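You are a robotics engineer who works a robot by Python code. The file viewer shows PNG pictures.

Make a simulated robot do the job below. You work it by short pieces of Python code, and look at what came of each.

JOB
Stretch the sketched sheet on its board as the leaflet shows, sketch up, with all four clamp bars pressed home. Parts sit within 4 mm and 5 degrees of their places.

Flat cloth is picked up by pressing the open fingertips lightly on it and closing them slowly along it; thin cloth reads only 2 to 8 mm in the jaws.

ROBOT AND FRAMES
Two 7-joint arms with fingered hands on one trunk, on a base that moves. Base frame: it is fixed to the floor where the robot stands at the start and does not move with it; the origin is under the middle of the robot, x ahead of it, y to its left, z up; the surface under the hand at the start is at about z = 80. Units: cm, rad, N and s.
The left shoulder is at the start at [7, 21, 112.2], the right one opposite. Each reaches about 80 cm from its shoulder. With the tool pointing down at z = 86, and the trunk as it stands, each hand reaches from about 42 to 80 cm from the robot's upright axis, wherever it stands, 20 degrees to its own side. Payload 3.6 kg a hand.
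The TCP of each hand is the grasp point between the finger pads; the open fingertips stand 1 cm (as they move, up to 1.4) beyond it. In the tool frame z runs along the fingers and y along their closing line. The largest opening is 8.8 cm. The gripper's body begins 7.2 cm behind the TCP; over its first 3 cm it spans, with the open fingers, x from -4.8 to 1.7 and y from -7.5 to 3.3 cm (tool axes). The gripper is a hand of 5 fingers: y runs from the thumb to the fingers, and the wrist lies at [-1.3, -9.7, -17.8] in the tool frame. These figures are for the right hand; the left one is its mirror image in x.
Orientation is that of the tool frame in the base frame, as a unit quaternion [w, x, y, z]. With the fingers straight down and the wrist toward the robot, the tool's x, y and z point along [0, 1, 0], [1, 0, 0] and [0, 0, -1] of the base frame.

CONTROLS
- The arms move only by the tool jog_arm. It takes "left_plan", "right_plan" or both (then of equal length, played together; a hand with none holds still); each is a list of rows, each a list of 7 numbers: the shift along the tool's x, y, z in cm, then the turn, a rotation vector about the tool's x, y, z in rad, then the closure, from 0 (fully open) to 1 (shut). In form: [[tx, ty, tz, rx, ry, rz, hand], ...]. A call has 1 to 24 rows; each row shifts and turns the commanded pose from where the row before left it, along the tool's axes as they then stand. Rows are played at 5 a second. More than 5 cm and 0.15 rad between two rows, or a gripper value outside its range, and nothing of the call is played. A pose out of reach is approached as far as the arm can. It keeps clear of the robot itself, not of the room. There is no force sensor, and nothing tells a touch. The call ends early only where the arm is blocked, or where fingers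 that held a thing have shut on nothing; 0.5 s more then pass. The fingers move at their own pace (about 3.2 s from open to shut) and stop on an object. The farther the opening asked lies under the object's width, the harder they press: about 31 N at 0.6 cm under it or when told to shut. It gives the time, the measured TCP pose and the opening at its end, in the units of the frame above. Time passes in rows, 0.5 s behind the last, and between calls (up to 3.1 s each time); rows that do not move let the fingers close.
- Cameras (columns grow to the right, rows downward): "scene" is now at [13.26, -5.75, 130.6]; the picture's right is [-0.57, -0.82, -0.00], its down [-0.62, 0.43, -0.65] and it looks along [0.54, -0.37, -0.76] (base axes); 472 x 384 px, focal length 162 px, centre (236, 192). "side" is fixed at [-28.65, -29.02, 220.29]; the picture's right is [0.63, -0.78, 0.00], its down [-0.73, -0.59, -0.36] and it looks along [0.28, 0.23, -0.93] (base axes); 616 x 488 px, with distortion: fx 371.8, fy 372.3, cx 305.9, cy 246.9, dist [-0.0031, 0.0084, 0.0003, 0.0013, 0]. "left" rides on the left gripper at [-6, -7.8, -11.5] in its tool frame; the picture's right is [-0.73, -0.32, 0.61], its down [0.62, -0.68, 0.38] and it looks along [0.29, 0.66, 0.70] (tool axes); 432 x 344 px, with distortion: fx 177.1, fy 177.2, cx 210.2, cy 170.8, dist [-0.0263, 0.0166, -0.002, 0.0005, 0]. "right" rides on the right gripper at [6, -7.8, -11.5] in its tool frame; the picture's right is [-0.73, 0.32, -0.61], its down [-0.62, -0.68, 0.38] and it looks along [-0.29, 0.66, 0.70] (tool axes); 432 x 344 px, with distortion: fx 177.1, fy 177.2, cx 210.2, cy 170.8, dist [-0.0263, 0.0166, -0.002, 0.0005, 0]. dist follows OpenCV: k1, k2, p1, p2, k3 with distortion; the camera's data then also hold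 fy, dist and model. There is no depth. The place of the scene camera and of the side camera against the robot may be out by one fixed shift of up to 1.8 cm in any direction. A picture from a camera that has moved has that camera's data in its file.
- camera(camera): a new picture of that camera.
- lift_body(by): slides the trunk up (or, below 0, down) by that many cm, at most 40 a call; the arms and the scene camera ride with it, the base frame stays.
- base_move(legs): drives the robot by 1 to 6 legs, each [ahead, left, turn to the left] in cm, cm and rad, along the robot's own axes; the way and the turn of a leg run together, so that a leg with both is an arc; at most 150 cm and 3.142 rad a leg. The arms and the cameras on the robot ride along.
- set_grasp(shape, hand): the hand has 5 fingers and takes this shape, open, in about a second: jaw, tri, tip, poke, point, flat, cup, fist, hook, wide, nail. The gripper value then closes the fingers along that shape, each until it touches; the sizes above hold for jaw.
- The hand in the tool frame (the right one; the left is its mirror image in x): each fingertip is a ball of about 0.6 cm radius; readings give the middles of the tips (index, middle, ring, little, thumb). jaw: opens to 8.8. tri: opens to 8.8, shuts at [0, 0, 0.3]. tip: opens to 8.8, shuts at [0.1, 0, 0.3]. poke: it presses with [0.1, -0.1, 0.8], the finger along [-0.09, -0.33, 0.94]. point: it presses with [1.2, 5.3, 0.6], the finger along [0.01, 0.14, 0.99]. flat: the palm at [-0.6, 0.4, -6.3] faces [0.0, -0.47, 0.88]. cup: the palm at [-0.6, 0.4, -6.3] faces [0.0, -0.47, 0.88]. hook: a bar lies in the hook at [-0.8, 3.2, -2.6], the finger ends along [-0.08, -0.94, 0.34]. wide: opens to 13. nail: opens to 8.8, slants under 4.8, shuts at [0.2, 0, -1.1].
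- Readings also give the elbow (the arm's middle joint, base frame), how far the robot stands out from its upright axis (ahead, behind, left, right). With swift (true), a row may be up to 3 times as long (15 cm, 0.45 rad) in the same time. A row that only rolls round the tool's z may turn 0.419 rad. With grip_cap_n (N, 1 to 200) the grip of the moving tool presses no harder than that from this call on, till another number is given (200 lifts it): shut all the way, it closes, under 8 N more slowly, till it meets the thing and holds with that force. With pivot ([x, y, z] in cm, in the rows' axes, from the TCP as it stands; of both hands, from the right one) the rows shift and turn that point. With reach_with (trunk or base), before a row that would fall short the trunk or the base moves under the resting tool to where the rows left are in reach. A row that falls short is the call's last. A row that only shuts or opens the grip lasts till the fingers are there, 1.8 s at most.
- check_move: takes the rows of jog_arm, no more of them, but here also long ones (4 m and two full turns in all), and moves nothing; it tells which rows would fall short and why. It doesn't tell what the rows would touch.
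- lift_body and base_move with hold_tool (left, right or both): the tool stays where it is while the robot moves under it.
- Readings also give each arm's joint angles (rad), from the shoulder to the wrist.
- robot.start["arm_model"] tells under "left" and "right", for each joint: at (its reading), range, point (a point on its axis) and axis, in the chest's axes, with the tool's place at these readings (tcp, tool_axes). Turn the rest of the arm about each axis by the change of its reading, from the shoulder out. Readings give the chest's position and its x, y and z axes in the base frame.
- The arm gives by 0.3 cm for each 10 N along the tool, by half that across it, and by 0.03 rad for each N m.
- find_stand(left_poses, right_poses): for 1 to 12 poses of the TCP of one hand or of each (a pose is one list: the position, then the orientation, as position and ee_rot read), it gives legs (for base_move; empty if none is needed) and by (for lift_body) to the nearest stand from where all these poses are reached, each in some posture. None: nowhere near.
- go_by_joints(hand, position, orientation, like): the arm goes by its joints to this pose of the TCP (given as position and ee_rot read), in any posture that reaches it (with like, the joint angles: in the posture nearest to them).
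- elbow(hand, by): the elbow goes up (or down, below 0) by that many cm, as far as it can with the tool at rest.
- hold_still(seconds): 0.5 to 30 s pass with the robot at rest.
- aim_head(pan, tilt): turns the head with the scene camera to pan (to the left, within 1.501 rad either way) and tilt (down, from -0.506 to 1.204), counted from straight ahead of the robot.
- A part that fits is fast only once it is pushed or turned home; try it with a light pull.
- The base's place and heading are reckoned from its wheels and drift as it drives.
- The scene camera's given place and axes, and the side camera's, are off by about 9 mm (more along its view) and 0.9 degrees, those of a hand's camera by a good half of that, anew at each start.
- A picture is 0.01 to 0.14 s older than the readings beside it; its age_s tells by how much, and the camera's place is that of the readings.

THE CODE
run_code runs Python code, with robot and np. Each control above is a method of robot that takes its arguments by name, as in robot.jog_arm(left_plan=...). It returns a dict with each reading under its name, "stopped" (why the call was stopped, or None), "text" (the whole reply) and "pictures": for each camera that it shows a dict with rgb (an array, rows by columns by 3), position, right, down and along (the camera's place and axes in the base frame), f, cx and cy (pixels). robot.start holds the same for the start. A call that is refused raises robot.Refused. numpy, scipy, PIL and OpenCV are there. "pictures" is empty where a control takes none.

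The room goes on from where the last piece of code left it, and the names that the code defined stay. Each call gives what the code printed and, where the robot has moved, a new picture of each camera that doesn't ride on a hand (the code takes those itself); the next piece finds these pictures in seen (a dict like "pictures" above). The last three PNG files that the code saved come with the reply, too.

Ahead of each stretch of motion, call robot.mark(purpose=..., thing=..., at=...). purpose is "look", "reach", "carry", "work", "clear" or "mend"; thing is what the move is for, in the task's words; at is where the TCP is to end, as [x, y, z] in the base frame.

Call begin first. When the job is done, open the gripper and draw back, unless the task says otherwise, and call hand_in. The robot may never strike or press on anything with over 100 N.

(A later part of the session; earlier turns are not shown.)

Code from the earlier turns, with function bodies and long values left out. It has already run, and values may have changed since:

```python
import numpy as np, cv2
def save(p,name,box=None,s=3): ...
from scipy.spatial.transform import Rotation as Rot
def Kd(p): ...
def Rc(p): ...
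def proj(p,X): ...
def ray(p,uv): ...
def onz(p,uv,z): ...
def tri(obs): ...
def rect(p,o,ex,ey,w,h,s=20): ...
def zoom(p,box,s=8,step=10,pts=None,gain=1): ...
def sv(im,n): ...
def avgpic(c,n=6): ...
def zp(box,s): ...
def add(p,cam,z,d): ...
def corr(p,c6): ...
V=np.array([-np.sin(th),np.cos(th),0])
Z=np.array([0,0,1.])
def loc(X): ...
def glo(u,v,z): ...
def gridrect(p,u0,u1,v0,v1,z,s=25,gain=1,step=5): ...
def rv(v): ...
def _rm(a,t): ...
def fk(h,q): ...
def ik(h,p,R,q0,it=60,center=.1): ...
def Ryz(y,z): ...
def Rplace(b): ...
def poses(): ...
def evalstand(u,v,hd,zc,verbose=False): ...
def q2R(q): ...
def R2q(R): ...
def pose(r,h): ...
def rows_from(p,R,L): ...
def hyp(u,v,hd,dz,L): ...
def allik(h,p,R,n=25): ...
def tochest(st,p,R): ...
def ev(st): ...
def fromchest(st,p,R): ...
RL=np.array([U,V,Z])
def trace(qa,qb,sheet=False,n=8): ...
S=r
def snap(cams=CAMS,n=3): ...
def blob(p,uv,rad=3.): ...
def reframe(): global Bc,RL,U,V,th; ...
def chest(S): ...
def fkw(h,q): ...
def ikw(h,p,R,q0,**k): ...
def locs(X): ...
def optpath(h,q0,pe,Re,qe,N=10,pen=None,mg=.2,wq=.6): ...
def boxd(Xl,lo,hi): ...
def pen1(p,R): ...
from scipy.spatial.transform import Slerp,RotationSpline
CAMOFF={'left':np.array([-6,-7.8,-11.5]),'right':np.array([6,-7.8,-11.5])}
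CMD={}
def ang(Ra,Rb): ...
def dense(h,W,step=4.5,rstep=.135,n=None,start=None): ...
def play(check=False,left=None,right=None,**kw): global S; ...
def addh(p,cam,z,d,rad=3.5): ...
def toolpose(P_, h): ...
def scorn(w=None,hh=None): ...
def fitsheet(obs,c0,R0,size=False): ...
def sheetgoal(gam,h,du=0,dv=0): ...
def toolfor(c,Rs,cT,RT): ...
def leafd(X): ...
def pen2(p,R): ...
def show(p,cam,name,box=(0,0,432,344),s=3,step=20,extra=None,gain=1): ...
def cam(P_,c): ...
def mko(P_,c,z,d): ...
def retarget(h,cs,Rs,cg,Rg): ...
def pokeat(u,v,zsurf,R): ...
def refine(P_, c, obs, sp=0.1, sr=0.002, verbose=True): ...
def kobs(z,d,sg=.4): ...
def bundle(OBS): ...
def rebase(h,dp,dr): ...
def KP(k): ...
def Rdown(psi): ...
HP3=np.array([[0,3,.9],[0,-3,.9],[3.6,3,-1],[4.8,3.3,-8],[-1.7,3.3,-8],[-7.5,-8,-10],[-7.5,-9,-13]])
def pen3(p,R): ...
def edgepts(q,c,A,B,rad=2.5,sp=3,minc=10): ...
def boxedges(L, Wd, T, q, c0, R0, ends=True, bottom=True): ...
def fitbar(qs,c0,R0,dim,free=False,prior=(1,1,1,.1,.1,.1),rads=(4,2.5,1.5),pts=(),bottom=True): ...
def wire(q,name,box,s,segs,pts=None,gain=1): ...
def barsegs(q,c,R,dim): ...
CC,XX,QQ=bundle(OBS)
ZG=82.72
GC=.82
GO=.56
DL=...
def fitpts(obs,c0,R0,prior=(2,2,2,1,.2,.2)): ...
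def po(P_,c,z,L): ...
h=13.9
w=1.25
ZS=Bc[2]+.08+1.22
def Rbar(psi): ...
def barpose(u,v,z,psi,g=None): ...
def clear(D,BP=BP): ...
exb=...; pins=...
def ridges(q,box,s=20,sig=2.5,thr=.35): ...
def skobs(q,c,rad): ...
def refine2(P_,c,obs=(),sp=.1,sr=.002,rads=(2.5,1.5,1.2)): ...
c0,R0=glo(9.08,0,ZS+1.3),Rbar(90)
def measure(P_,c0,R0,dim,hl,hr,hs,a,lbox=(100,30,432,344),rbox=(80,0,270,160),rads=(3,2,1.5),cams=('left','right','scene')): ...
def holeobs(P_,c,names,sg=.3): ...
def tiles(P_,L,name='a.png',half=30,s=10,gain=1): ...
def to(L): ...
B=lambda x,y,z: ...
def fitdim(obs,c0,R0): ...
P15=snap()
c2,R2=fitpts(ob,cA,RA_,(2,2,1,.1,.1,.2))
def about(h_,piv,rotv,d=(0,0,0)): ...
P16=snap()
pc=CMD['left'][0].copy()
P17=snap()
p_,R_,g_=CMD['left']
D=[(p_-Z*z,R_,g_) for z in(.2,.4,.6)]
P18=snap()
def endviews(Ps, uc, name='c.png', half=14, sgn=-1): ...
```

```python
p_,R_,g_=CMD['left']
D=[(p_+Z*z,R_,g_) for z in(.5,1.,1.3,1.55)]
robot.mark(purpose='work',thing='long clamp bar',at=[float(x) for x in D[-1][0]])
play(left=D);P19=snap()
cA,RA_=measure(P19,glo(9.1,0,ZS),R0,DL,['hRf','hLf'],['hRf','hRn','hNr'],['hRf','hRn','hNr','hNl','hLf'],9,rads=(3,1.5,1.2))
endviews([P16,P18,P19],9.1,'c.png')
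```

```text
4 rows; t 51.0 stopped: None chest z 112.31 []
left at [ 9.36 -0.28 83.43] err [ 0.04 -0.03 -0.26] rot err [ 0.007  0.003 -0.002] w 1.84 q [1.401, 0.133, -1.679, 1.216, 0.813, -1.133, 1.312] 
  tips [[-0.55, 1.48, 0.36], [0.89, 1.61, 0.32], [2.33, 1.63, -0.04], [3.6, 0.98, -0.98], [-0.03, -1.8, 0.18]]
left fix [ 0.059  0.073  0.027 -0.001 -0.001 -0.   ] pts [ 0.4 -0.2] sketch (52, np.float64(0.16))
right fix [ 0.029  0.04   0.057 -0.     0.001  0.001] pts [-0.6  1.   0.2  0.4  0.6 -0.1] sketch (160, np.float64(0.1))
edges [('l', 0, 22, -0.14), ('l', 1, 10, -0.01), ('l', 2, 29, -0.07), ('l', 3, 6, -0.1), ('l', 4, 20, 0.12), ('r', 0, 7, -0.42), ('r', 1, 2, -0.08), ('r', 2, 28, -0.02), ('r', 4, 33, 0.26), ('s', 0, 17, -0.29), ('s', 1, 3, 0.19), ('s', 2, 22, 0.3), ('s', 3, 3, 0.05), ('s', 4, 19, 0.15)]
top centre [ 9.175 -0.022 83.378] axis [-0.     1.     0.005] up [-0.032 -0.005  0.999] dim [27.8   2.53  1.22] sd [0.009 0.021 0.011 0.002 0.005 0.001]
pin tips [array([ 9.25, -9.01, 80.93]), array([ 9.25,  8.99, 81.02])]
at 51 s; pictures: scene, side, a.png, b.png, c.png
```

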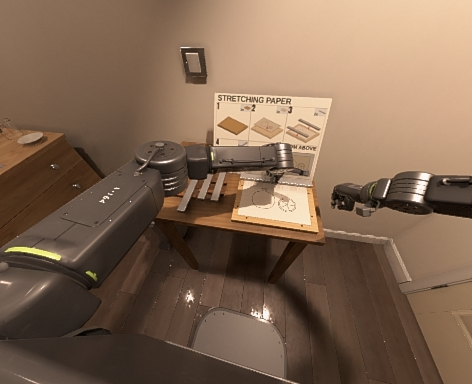

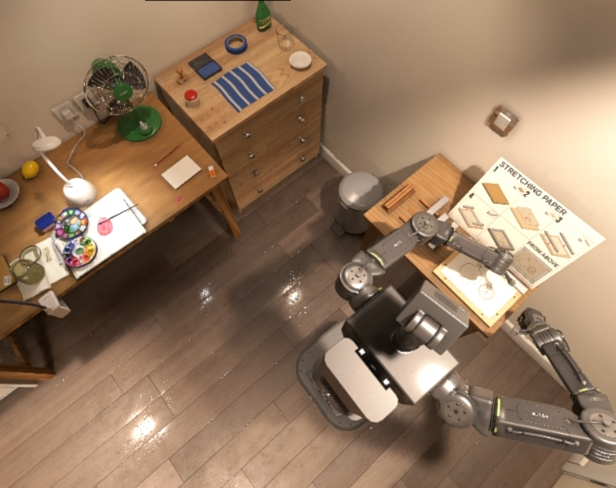

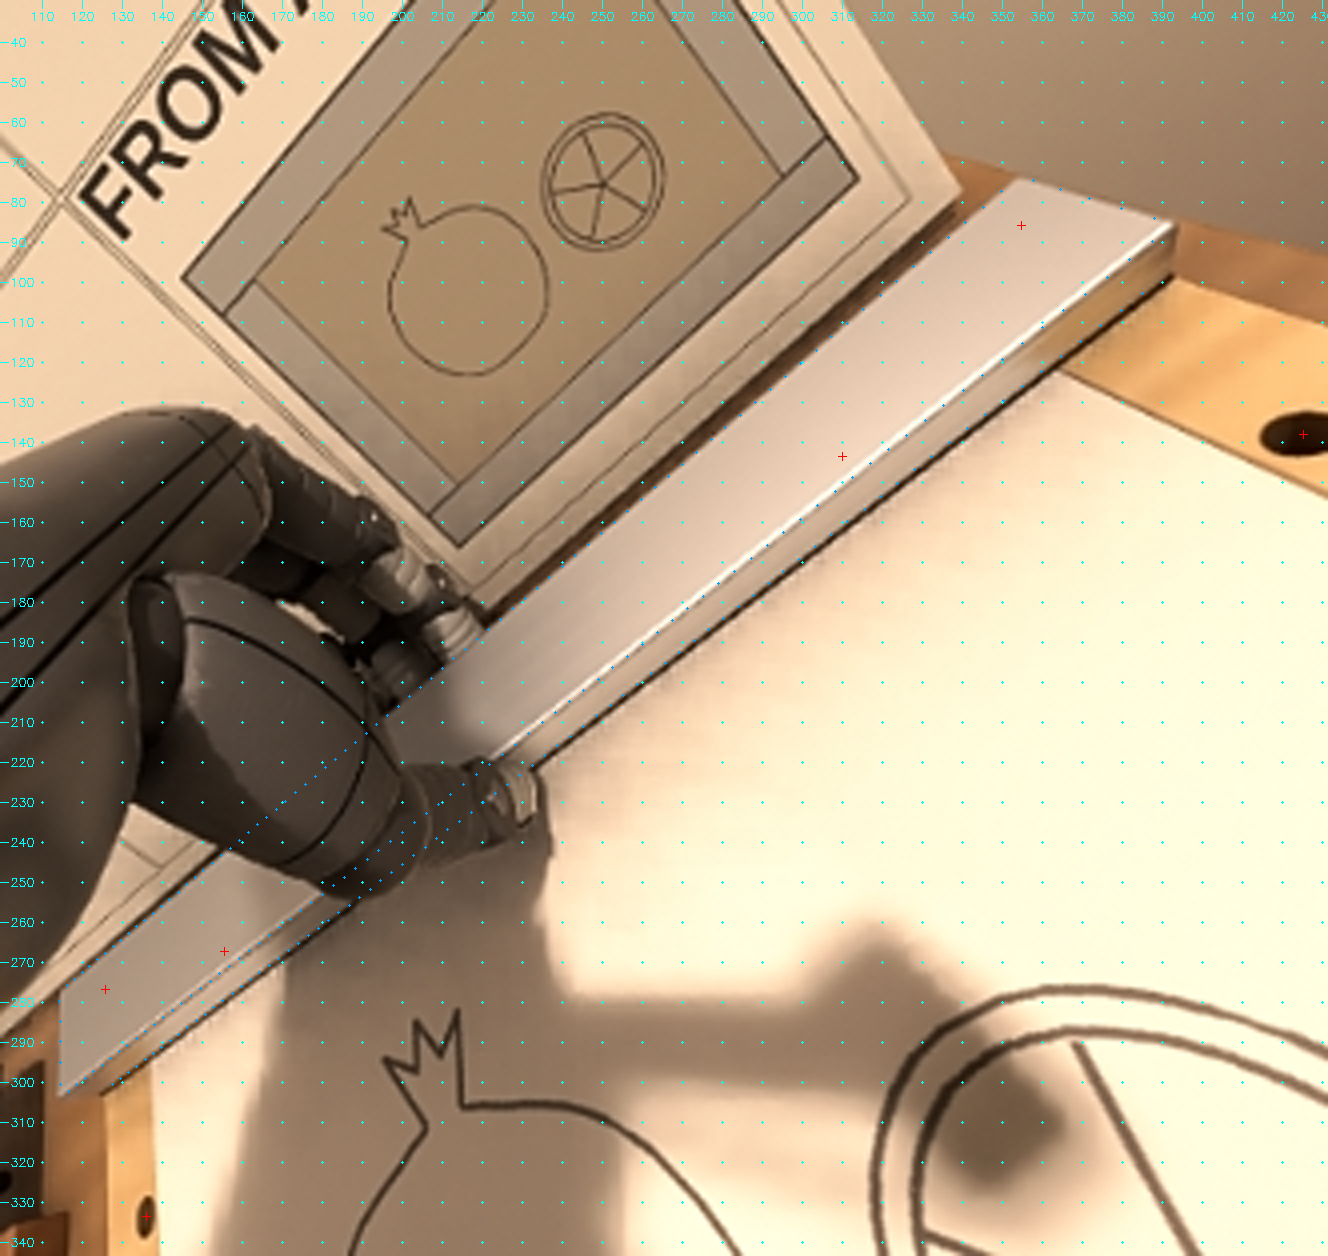

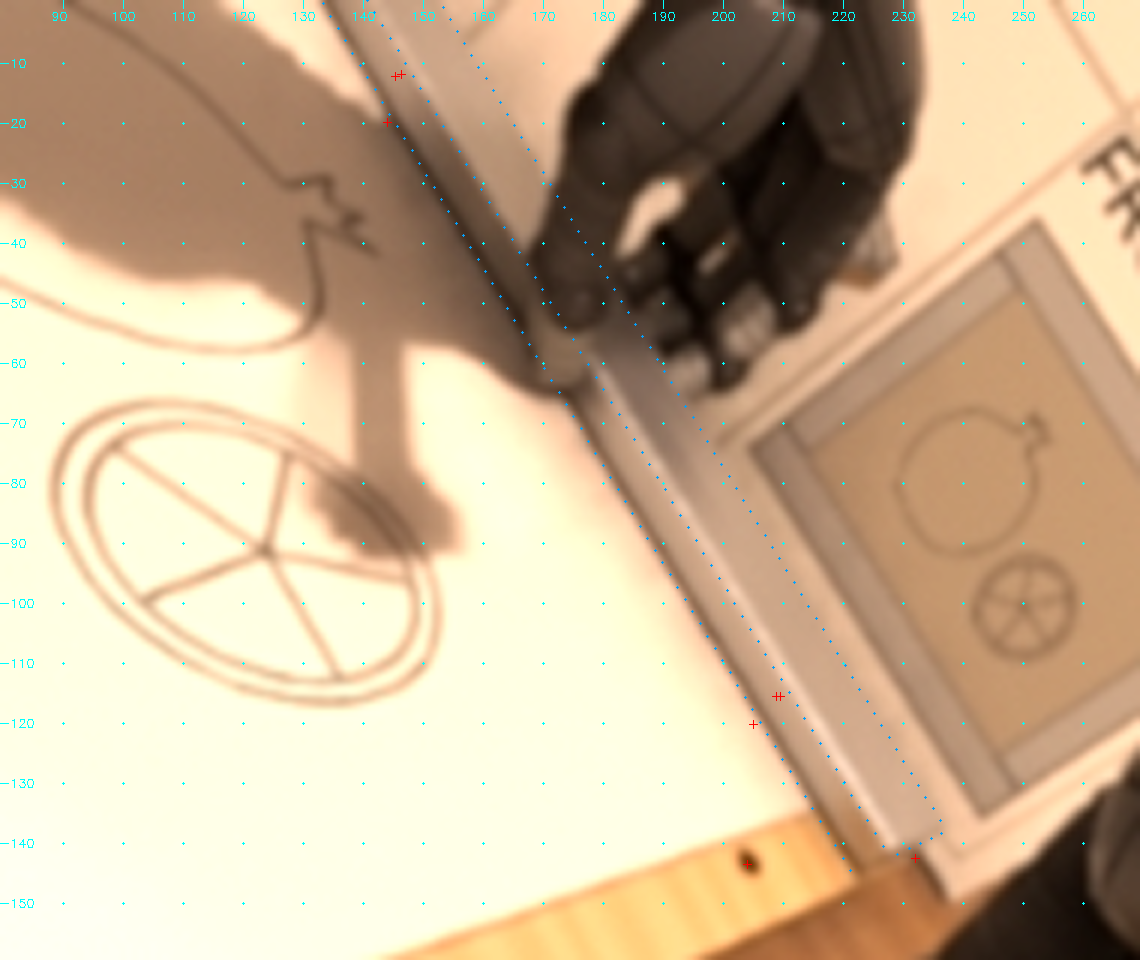

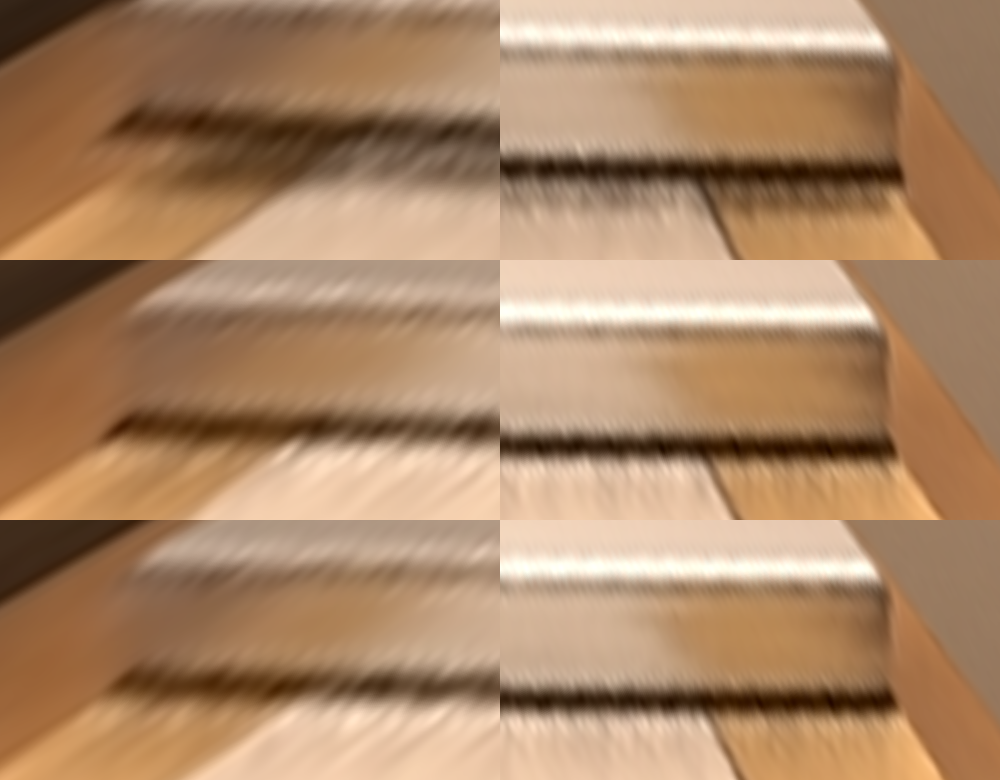

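```python
p_,R_,g_=CMD['left']
D=[(p_+Z*z,R_,g_) for z in(.15,.3)]
play(left=D);P20=snap()
cA,RA_=measure(P20,glo(9.1,0,ZS),R0,DL,['hRf','hLf'],['hRf','hRn','hNr'],['hRf','hRn','hNr','hNl','hLf'],9,rads=(3,1.5,1.2))
endviews([P16,P18,P19,P20],9.1,'c.png')
```

```text
2 rows; t 51.7 stopped: None chest z 112.31 []
left at [ 9.26 -0.32 83.71] err [-0.05 -0.07 -0.28] rot err [ 0.004  0.003 -0.005] w 1.84 q [1.407, 0.134, -1.676, 1.223, 0.815, -1.14, 1.312] 
  tips [[-0.55, 1.48, 0.36], [0.88, 1.44, 0.34], [2.33, 1.63, -0.04], [3.6, 0.98, -0.98], [0.03, -1.82, 0.39]]
left fix [ 0.049  0.102  0.218 -0.001 -0.002  0.001] pts [1.6 0.2] sketch (51, np.float64(0.23))
right fix [-0.021  0.001  0.204  0.002  0.003  0.001] pts [-1.8  2.5  1.6  0.6  0.6 -1.1] sketch (157, np.float64(0.2))
edges [('l', 0, 23, -0.13), ('l', 1, 10, -0.04), ('l', 2, 29, -0.11), ('l', 3, 6, 0.08), ('l', 4, 22, 0.17), ('r', 0, 17, -0.4), ('r', 1, 2, 0.24), ('r', 2, 28, 0.02), ('r', 4, 30, 0.29), ('s', 0, 14, -0.32), ('s', 1, 3, 0.26), ('s', 2, 22, 0.03), ('s', 3, 3, -0.28), ('s', 4, 21, 0.02)]
top centre [ 9.114 -0.056 83.571] axis [0.004 1.    0.002] up [-0.052 -0.002  0.999] dim [27.8   2.53  1.22] sd [0.009 0.019 0.011 0.002 0.005 0.001]
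pin tips [array([ 9.2 , -9.05, 81.16]), array([ 9.28,  8.95, 81.19])]
at 52 s; pictures: scene, side, a.png, b.png, c.png
```

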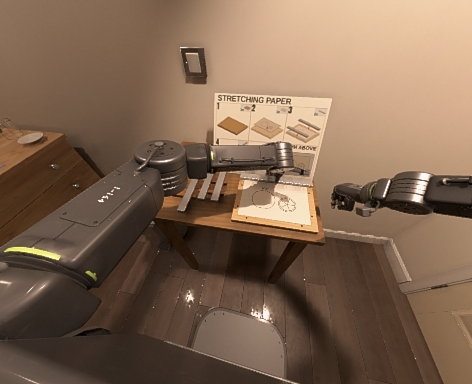

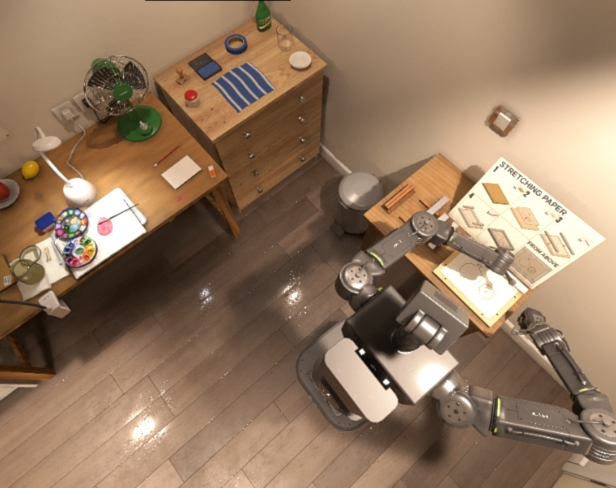

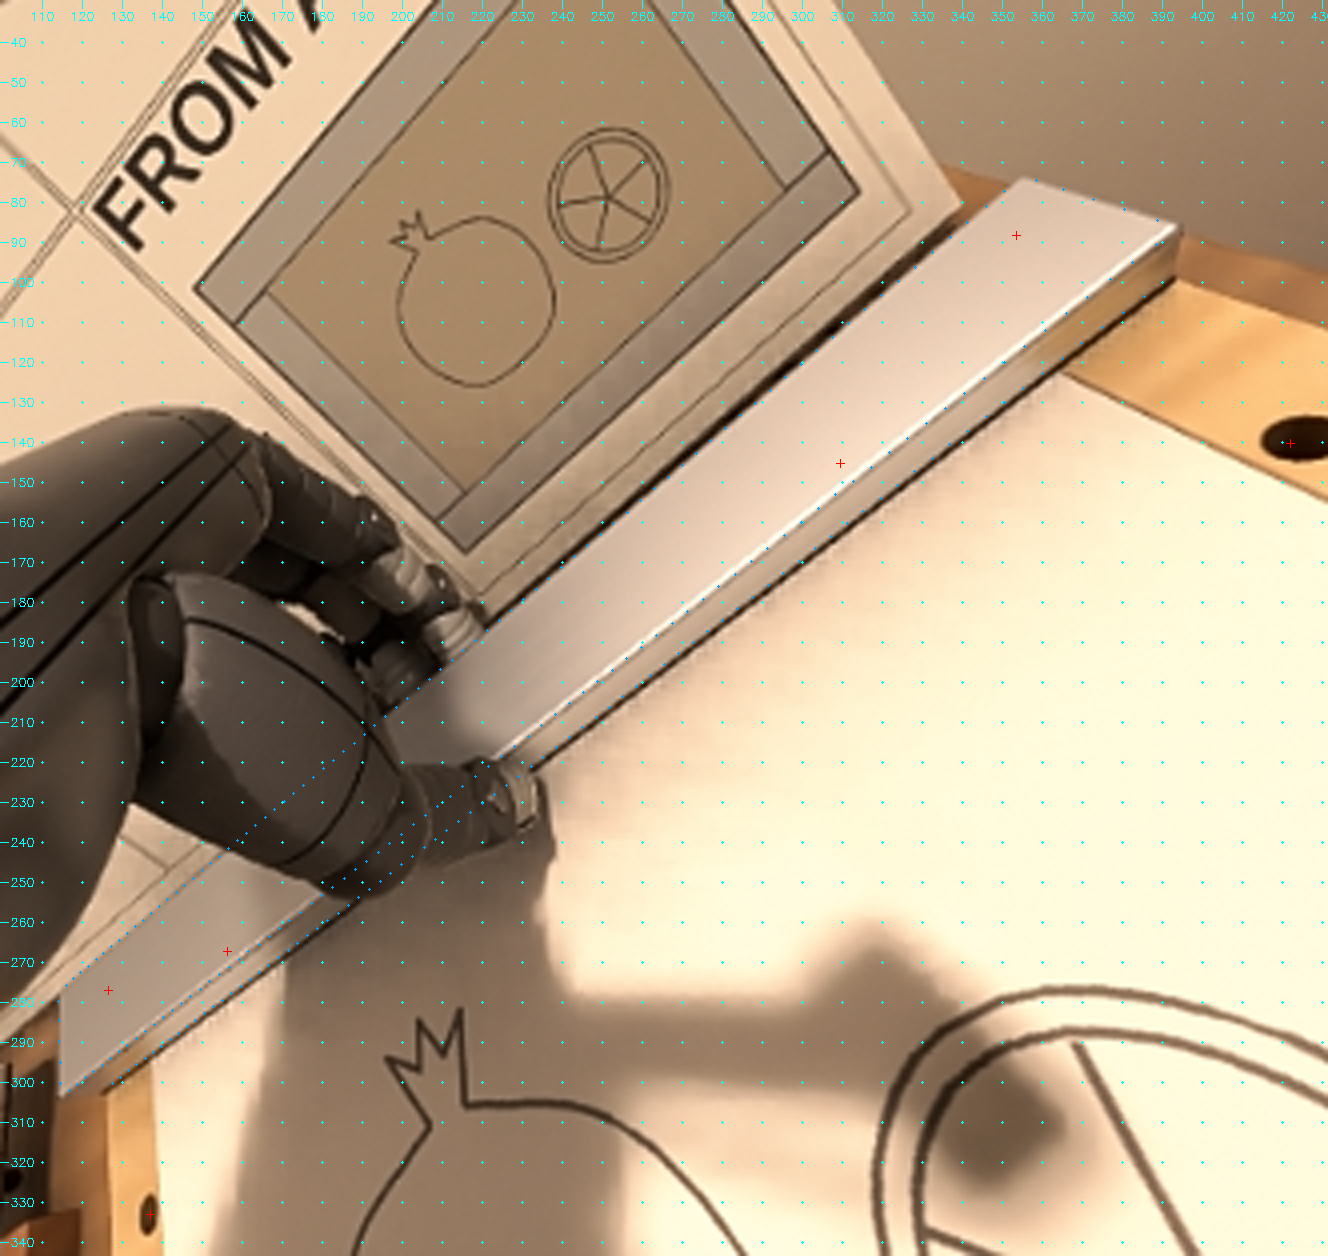

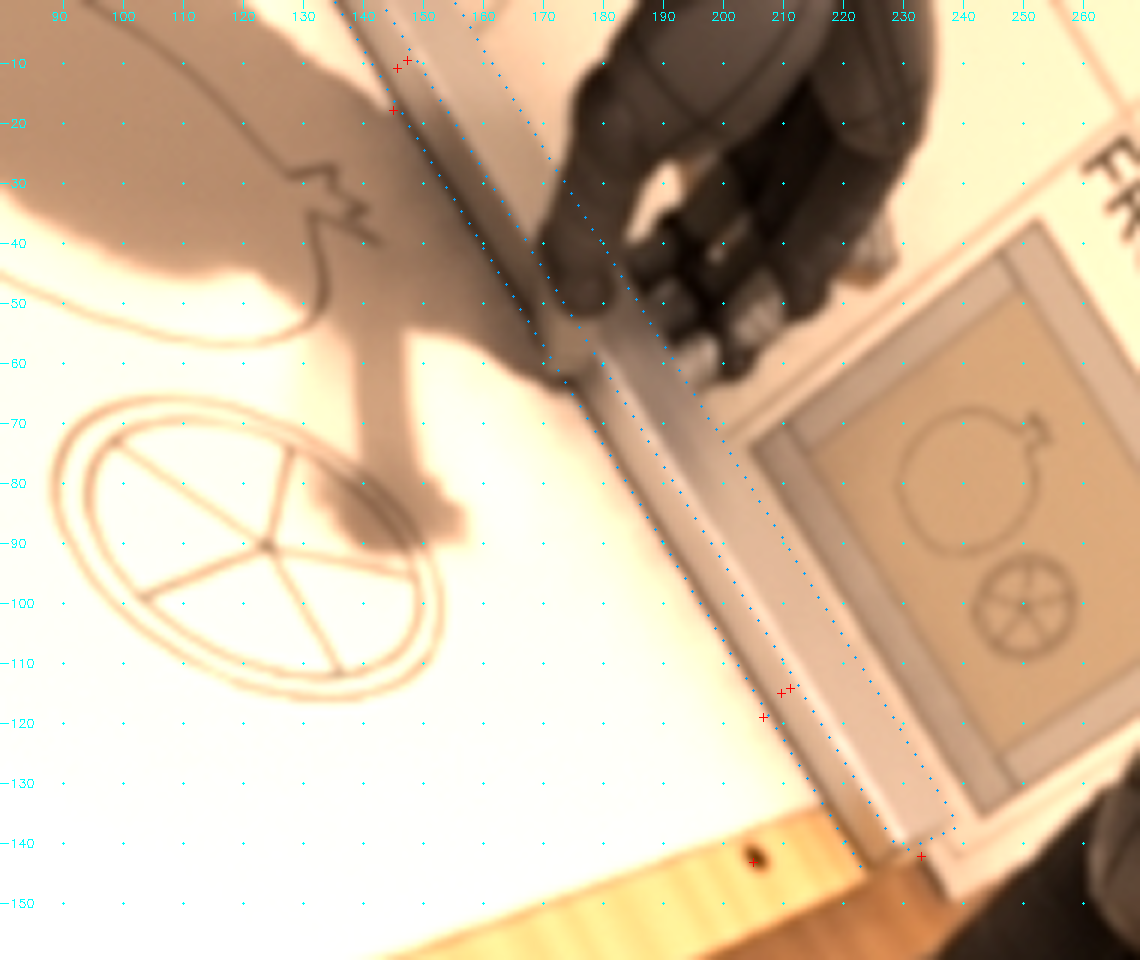

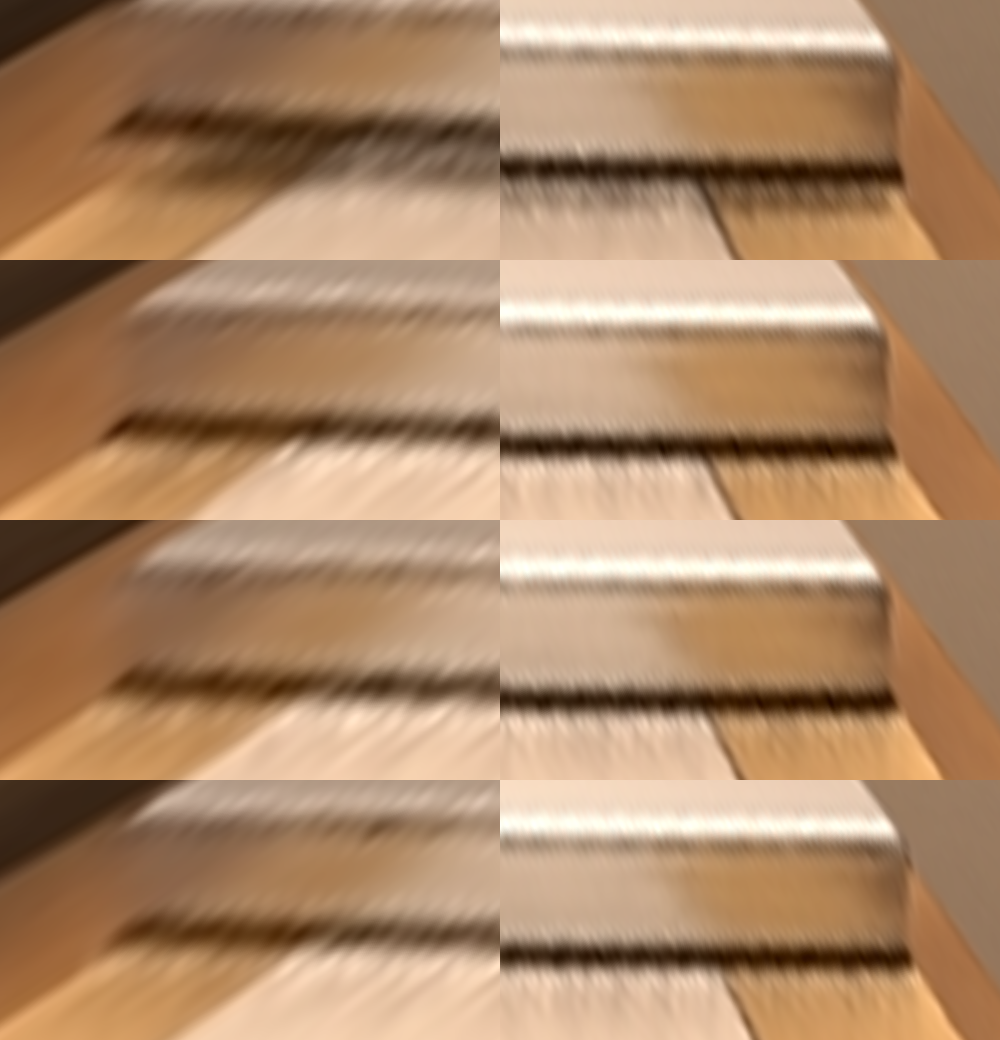

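```python
def letgo_and_go(dz,pn,psi_n,thing_old,thing_new,via=None,hz=3.2):
    p_,R_,g_=CMD['left'];p1=p_-Z*dz
    D=[(p_-Z*dz/2,R_,g_),(p1,R_,g_),(p1,R_,GO),(p1+Z*1.5,R_,GO)]
    Rn=Rdown(psi_n);mid=Slerp([0,1],Rot.from_matrix([R_,Rn]))
    a=p1+(pn-p1)*.12;a[2]=87.5;b=p1+(pn-p1)*.85;b[2]=87.5
    D+=dense('left',[(a,mid(.12).as_matrix(),GO),(b,mid(.87).as_matrix(),GO),(pn+Z*hz,Rn,GO)],start=D[-1],rstep=.14)
    return D
pB=glo(3.45-.3,31.65+.3,ZG)
D=letgo_and_go(.5,pB,-90,'','')
print([round(float(leafd(locs(p+HP3@R.T)).min()),1) for p,R,g in D])
if play(True,left=D):
    robot.mark(purpose='clear',thing='long clamp bar',at=[float(x) for x in D[3][0]]);play(left=D[:4])
    robot.mark(purpose='reach',thing='second long clamp bar',at=[float(x) for x in pB]);play(left=D[4:])
    P21=snap();ex=[KP(k) for k in XX if k[0] in 'BCDhP']
    show(P21['left'],'left','a.png',(100,20,432,320),4,10,extra=ex);show(P21['right'],'right','b.png',(0,0,300,240),4,10,extra=ex)
```

```text
[1.6, 1.5, 1.5, 2.2, 3.9, 4.6, 4.8, 5.1, 5.4, 5.8, 6.3, 6.9, 7.6, 8.3, 8.4]
15 rows: every row is in reach
4 rows; t 54.0 stopped: None chest z 112.24 []
left at [ 9.28 -0.36 84.78] err [-0.03 -0.1  -0.21] rot err [ 0.006  0.001 -0.003] w 3.69 q [1.421, 0.141, -1.66, 1.237, 0.826, -1.159, 1.3] 
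  tips [[-0.49, 2.54, 0.36], [0.88, 2.49, 0.36], [2.29, 2.71, 0.07], [3.63, 2.74, -0.98], [-0.02, -2.61, 0.35]]
11 rows; t 57.5 stopped: None chest z 112.1 []
left at [ 3.15 31.84 85.79] err [ 0.   -0.11 -0.13] rot err [-0.002 -0.004 -0.003] w 3.74 q [1.323, 0.918, -1.435, 1.218, 2.086, -1.272, -1.365] 
  tips [[-0.49, 2.54, 0.36], [0.88, 2.49, 0.36], [2.29, 2.71, 0.07], [3.63, 2.74, -0.98], [-0.02, -2.61, 0.35]]
at 57 s; pictures: scene, side, a.png, b.png
```

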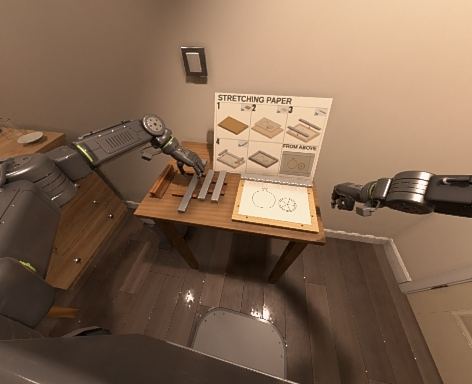

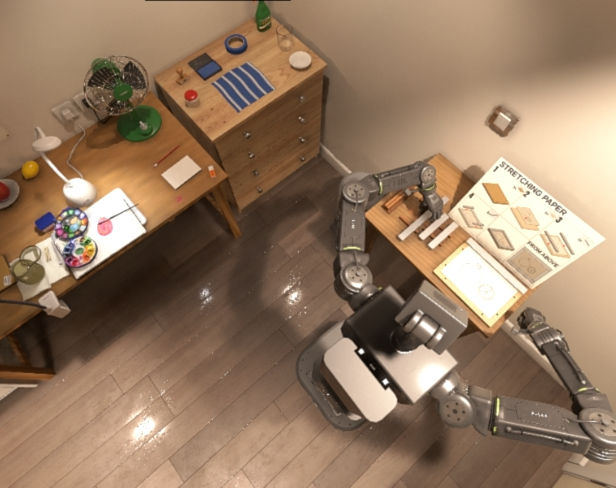

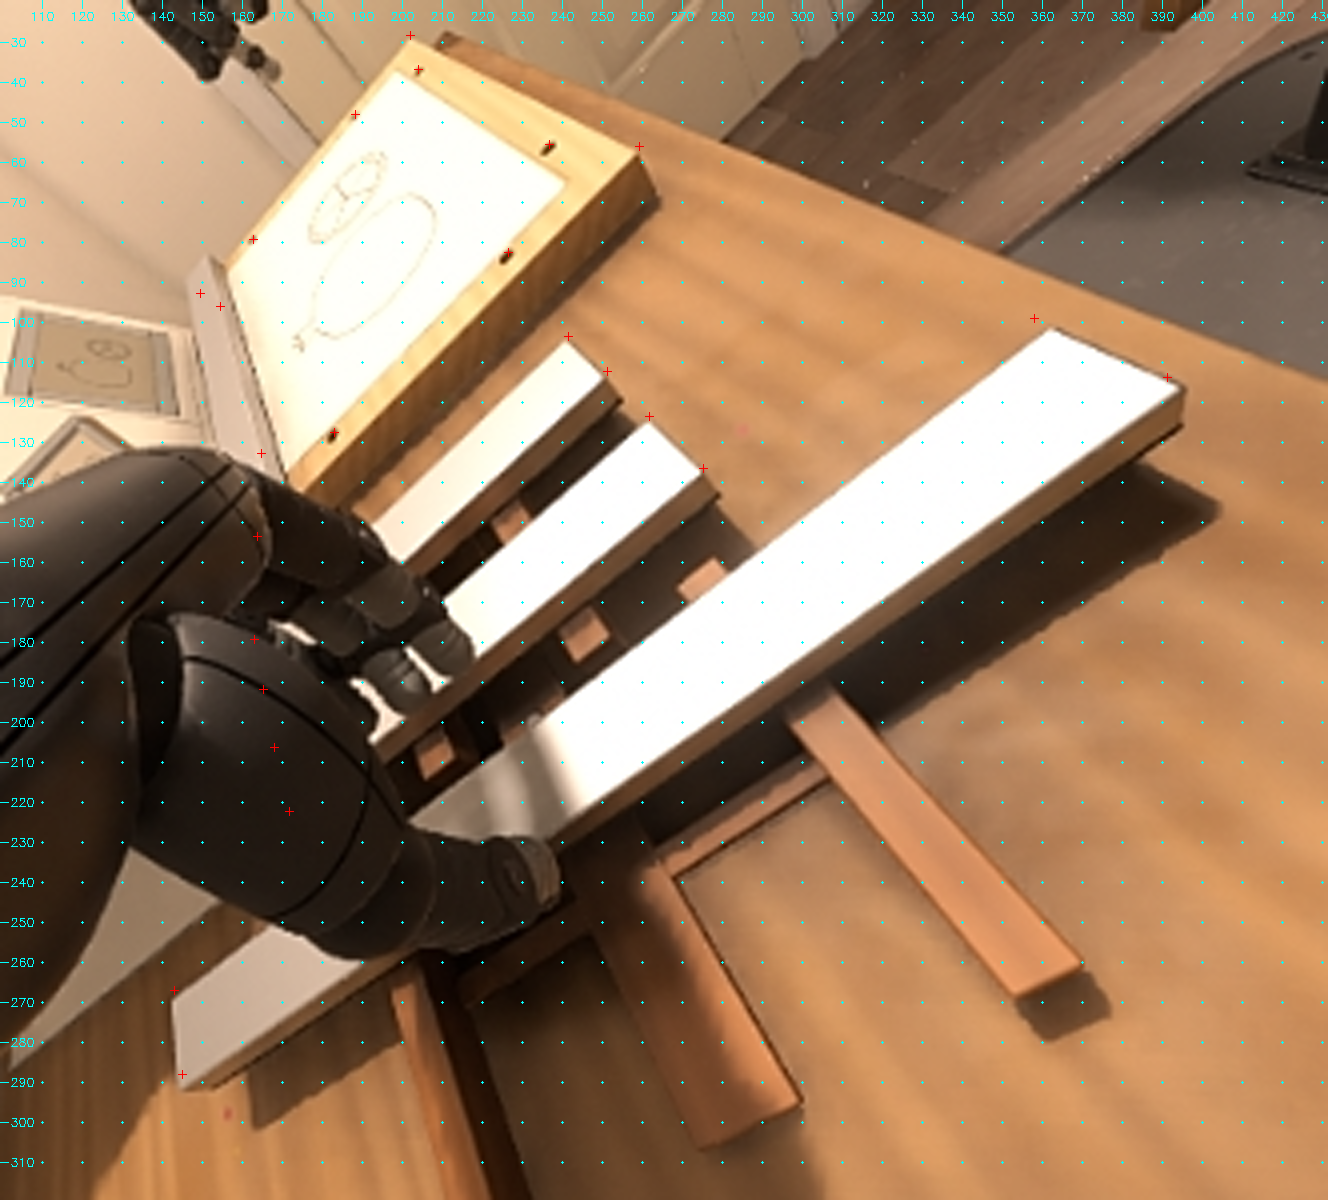

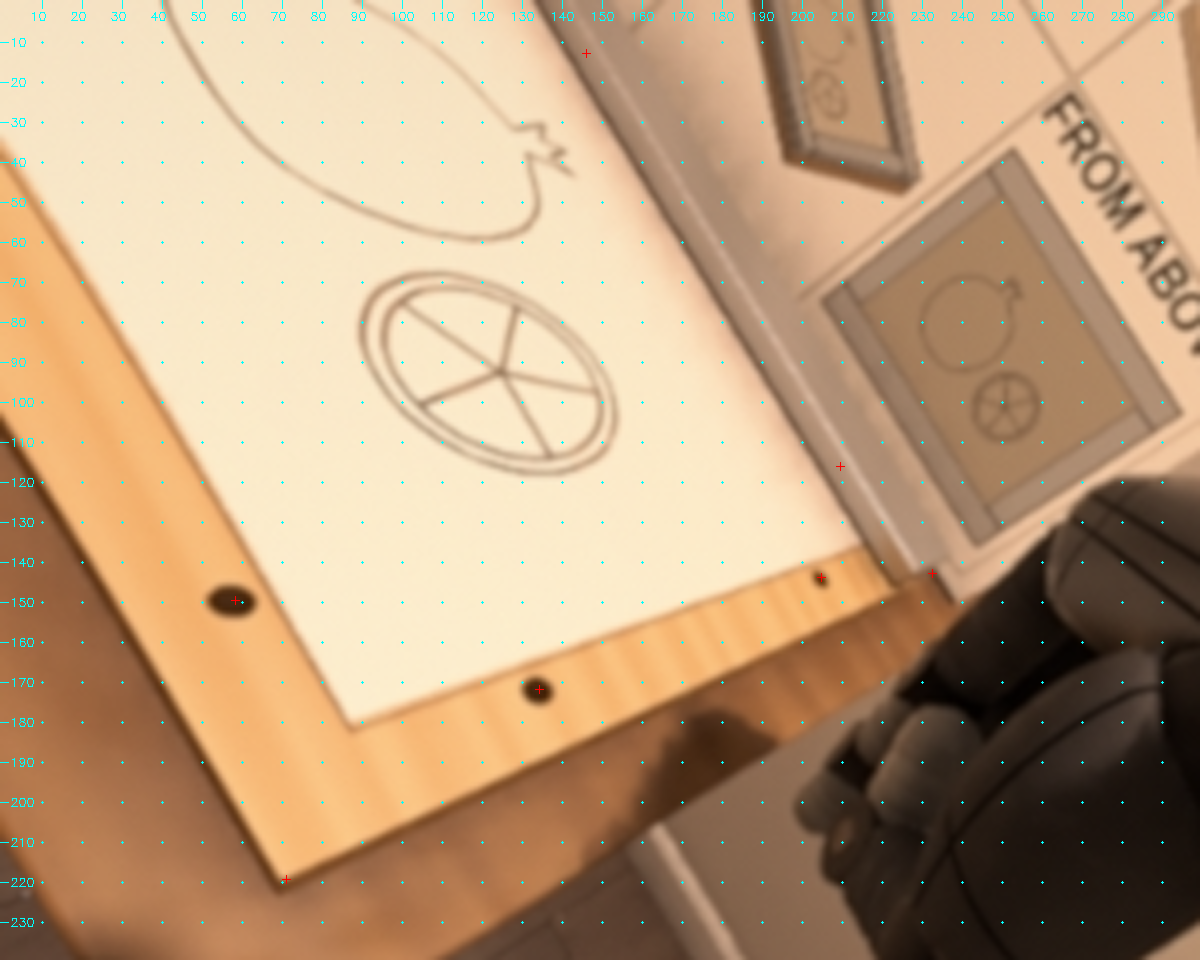

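```python
RCT=Rot.from_rotvec([.688,.7962,2.3757]).as_matrix()
def toolfromcam(P_):
    q=cam(P_,'left');c6=CC['left'];Rn=rv(c6[3:]).T@Rc(q);pn=q['position']-Rn.T@c6[:3];R=Rn.T@RCT;return pn-R@CAMOFF['left'],R
def sync(P_,wt=.7):
    pc_,Rc_=toolfromcam(P_);pr,Rr_=pose(S,'left');p=wt*pc_+(1-wt)*pr;R=Rot.from_matrix([Rc_,Rr_]).mean().as_matrix()
    print('tool: cam',loc(pc_),'read',loc(pr),'cmd',loc(CMD['left'][0]));CMD['left']=(p,R,CMD['left'][2])
za=zp((100,20),4)
refine(P21,'left',kobs(za,dict(Dnr=(566,338),Dnl=(606,375),Cnr=(649,420),Cnl=(704,473),hLn=(506,257),hLf=(333,435),hNl=(548,148),Pnl=(638,153),Pnr=(410,39))))
cB,RB=fitbar([('left',cam(P21,'left'))],glo(3.45,31.65,82.87),RL.T,DL,prior=(1,1,.03,.001,.001,.1))
sync(P21)
```

```text
left pose fix [ 0.004 -0.071 -0.002 -0.002 -0.001 -0.   ] res [ 0.6  1.2  0.3  0.1 -0.3  0.4 -1.2 -0.5  0.7 -0.6  0.6  0.3  0.3  0.1 -0.  -1.6 -0.3  0.1]
edges [('l', 0, 23, -0.25), ('l', 1, 9, 0.04), ('l', 2, 29, 0.07), ('l', 3, 5, 0.0), ('l', 4, 28, 0.1)]
top centre [ 3.466 31.646 82.907] axis [ 1.     0.001 -0.   ] up [0. 0. 1.] dim [27.8   2.53  1.22] sd [0.014 0.009 0.016 0.001 0.001 0.001]
tool: cam [ 3.095 31.732 85.918] read [ 3.154 31.844 85.79 ] cmd [ 3.15 31.95 85.92]
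at 57 s; pictures: none, as the robot has not moved
```

```python
def pick(u,v,thing,lift=4.5,o1=.38,o2=.55,zg=82.75):
    R=Rdown(-90);pg=glo(u,v+o2,zg)
    D=[(glo(u,v+o1,84.6),R,GO),(glo(u,v+o1,83.7),R,GO),(glo(u,v+o1,83.2),R,GO),(pg,R,GO),(pg,R,GO),(pg,R,GC),(pg,R,GC)]
    D2=[(pg+Z*z,R,GC) for z in(.6,1.6,3,lift)]
    if play(True,left=D+D2):
        robot.mark(purpose='reach',thing=thing,at=[float(x) for x in pg]);play(left=D)
        if S['left_gripper_width']>1.68 and not S['stopped']:
            robot.mark(purpose='carry',thing=thing,at=[float(x) for x in D2[-1][0]]);play(left=D2)
pick(3.37,31.65,'second long clamp bar')
P22=snap();cA,RA_=glo(3.47,32.2,87.35),RL.T
q=cam(P22,'left');wire(q,'b.png',(100,30,432,320),4,barsegs(q,cA,RA_,DL),pts=ex)
tiles(P22,[('left',B(-h,0,-.4)),('left',B(h,0,-.4),20),('scene',B(-h,0,-.6),10),('scene',B(h,0,-.4),10)],'a.png')
```

```text
11 rows: every row is in reach
7 rows; t 60.3 stopped: None chest z 112.1 []
left at [ 3.46 32.21 82.78] err [0.09 0.01 0.03] rot err [ 0.006  0.001 -0.003] w 1.77 q [1.265, 0.883, -1.429, 1.145, 2.077, -1.253, -1.426] 
  tips [[-0.47, 1.68, 0.43], [0.82, 1.59, 0.28], [2.32, 1.45, 0.03], [3.57, 1.21, -1.01], [-0.05, -1.75, 0.29]]
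4 rows; t 61.9 stopped: None chest z 112.29 []
left at [ 3.54 32.4  87.26] err [0.17 0.2  0.01] rot err [ 0.006 -0.001 -0.003] w 1.79 q [1.354, 0.913, -1.438, 1.196, 2.087, -1.309, -1.36] 
  tips [[-0.5, 1.61, 0.43], [0.87, 1.57, 0.41], [2.32, 1.45, 0.03], [3.57, 1.21, -1.01], [0.0, -1.69, 0.32]]
at 62 s; pictures: scene, side, b.png, a.png
```

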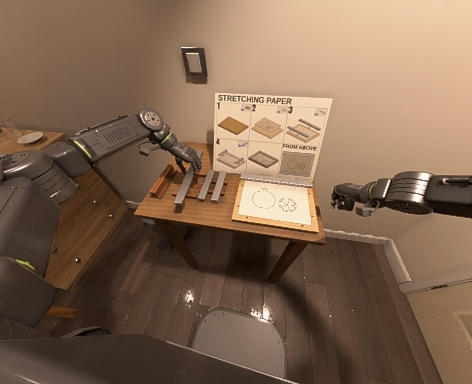

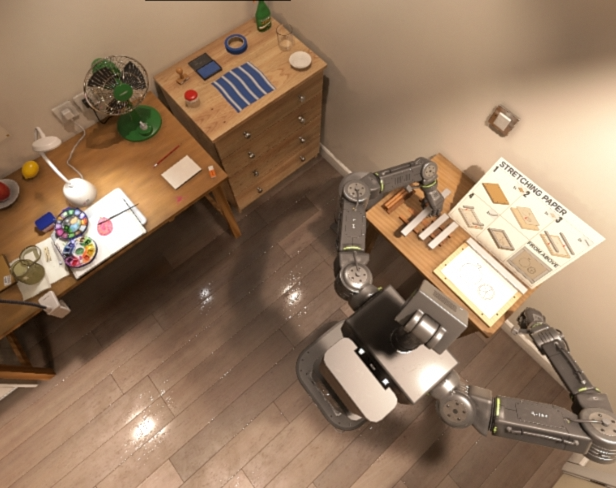

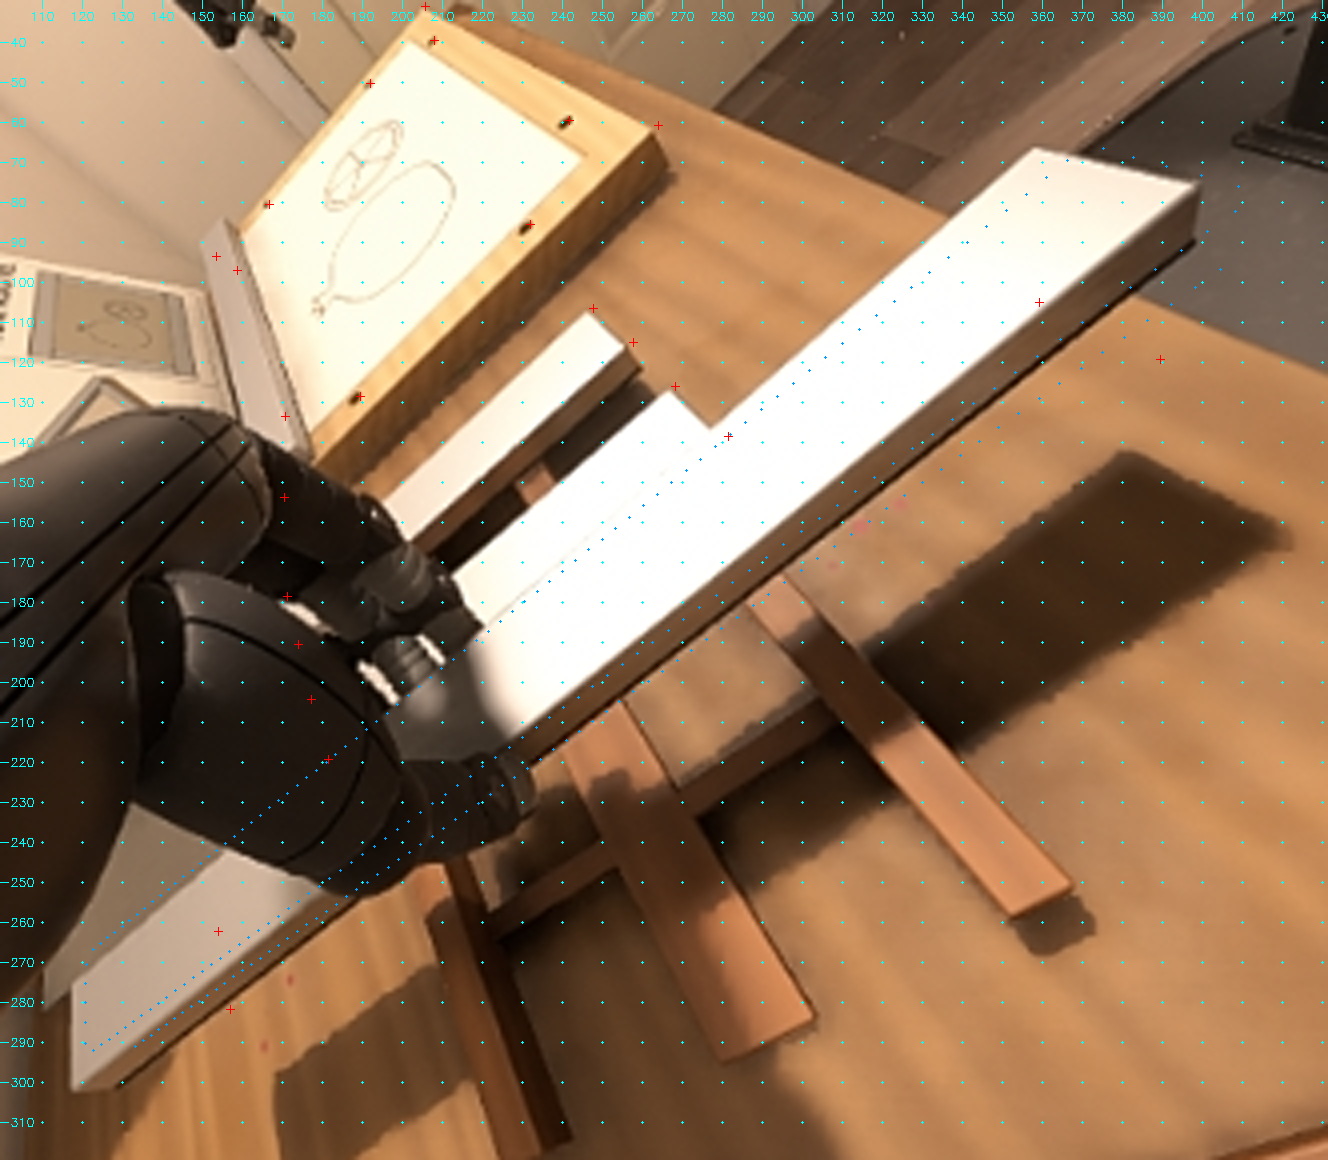

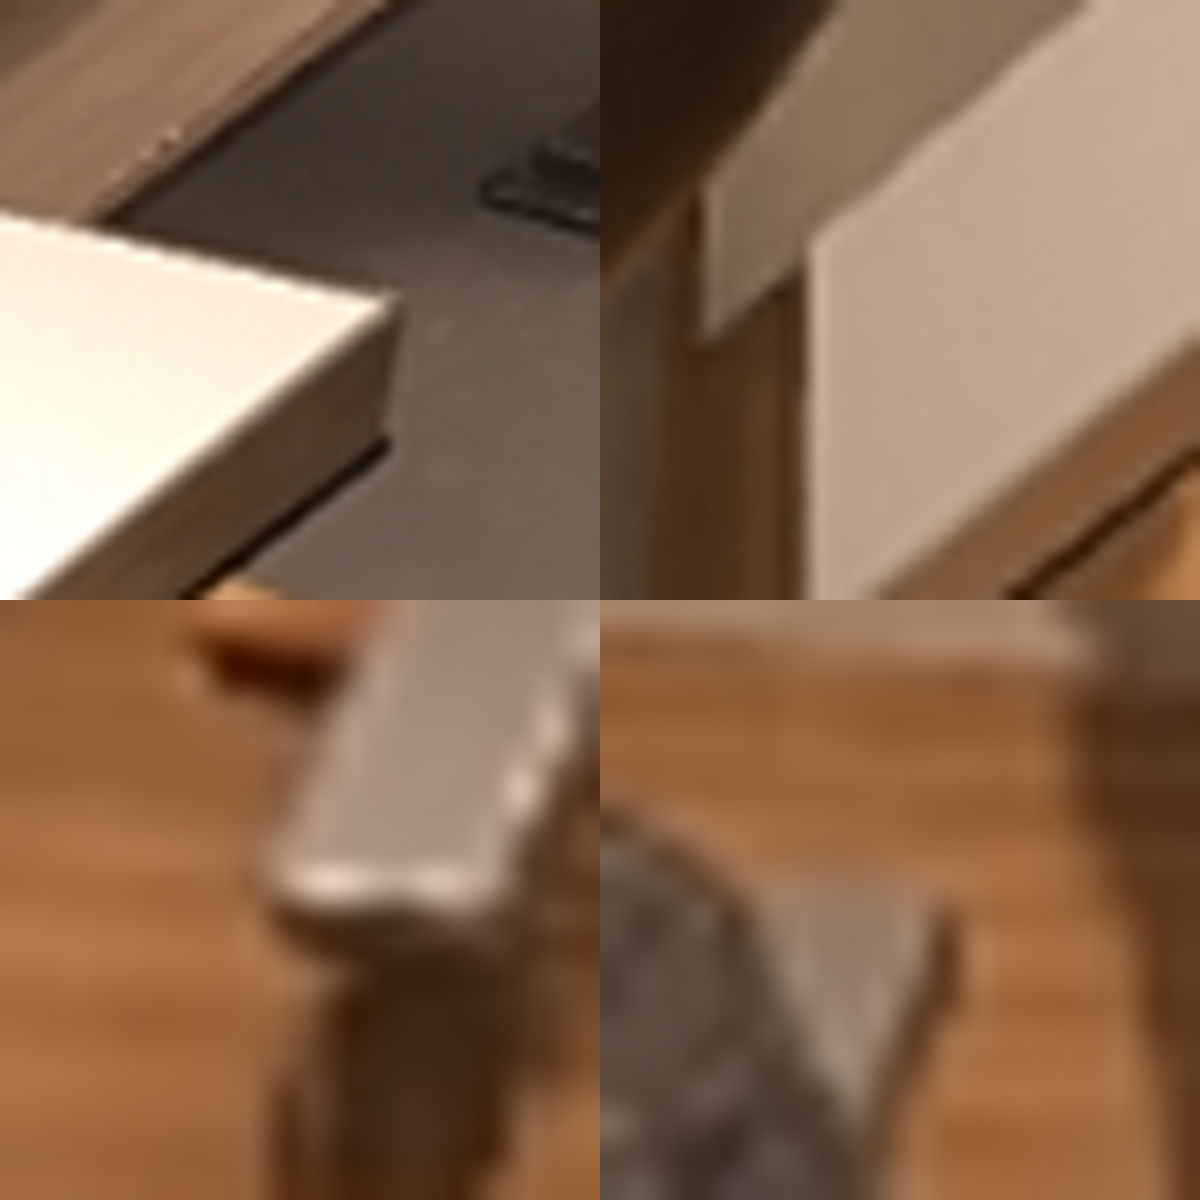

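```python
za=zp((100,30),4);ZS=83.35
refine(P22,'left',kobs(za,dict(Dnr=(586,311),Dnl=(627,346),Cnr=(668,390),hLn=(525,228),hLf=(355,399),hNl=(565,122),Pnl=(653,129))))
ob=po(P22,'left',za,[((-h,-w,0),(1035,147)),((-h,w,0),(1200,184)),((-h,w,-1.2),(1194,245)),((h,w,0),(71,1092)),((h,-w,0),(71,983))])+to([((-h,w,0),(265,885)),((-h,-w,0),(500,900)),((h,-w,0),(950,890))])
cA,RA_=fitpts(ob,glo(3.5,32.3,87.35),RL.T,(.15,1,.1,.03,.1,.2))
sync(P22);p,R,_=CMD['left'];bT,bR=R.T@(cA-p),R.T@RA_;print(bT)
c0,R0=glo(-9.09,0,ZS+1.8),Rbar(90)
W=[barpose(-1.5,21,87.6,32),barpose(-6,10,87.3,65),barpose(-8.6,2,86.4,86),barpose(-9.09,0,ZS+1.8,90)]
D=dense('left',W,rstep=.12);D=D[:-1]+dense('left',[D[-1]],n=2,start=D[-2]);clear(D)
if play(True,left=D):
    robot.mark(purpose='carry',thing='second long clamp bar',at=[float(x) for x in barpose(-9.09,0,ZS,90)[0]])
    play(left=D);P23=snap();cA,RA_=c0,R0
    q=cam(P23,'left');wire(q,'a.png',(100,0,432,344),4,barsegs(q,c0,R0,DL),pts=exb)
    q=cam(P23,'right');wire(q,'b.png',(0,0,240,260),5,barsegs(q,c0,R0,DL),pts=exb+pins(c0,R0,9))
    q=cam(P23,'scene');wire(q,'c.png',(220,160,335,245),10,barsegs(q,c0,R0,DL),pts=exb)
```

```text
left pose fix [ 0.168 -0.065 -0.029 -0.001 -0.002 -0.   ] res [ 0.9  0.1 -0.1 -0.1  0.1 -0.   0.2 -0.3  0.4 -0.2 -0.5  0.6 -0.2 -0.3]
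res [-0.  -0.1  0.5  0.  -0.6  0.1 -0.2 -0.2  0.4  0.3 -0.2  0.1 -0.5  0.5  0.3  0.1]
top centre [ 3.496 32.271 87.446] axis [0.999 0.044 0.006] up [-0.004 -0.032  0.999]
tool: cam [ 3.456 32.226 87.292] read [ 3.536 32.405 87.26 ] cmd [ 3.37 32.2  87.25]
[ 0.017  0.008 -0.164]
[3.7, 2.7, 2.6, 4.0, 5.5, 7.1, 8.8, 10.6, 12.4, 14.3, 16.2, 18.1, 18.1, 18.1]
14 rows: every row is in reach
14 rows; t 65.4 stopped: None chest z 112.59 []
left at [-8.84 -0.13 85.08] err [ 0.25 -0.11  0.09] rot err [-0.001  0.005  0.003] w 1.83 q [1.632, 0.194, -1.953, 1.979, 0.815, -1.415, 1.974] 
  tips [[-0.5, 1.61, 0.43], [0.87, 1.57, 0.41], [2.32, 1.45, 0.03], [3.57, 1.21, -1.01], [0.0, -1.69, 0.32]]
at 65 s; pictures: scene, side, a.png, b.png, c.png
```

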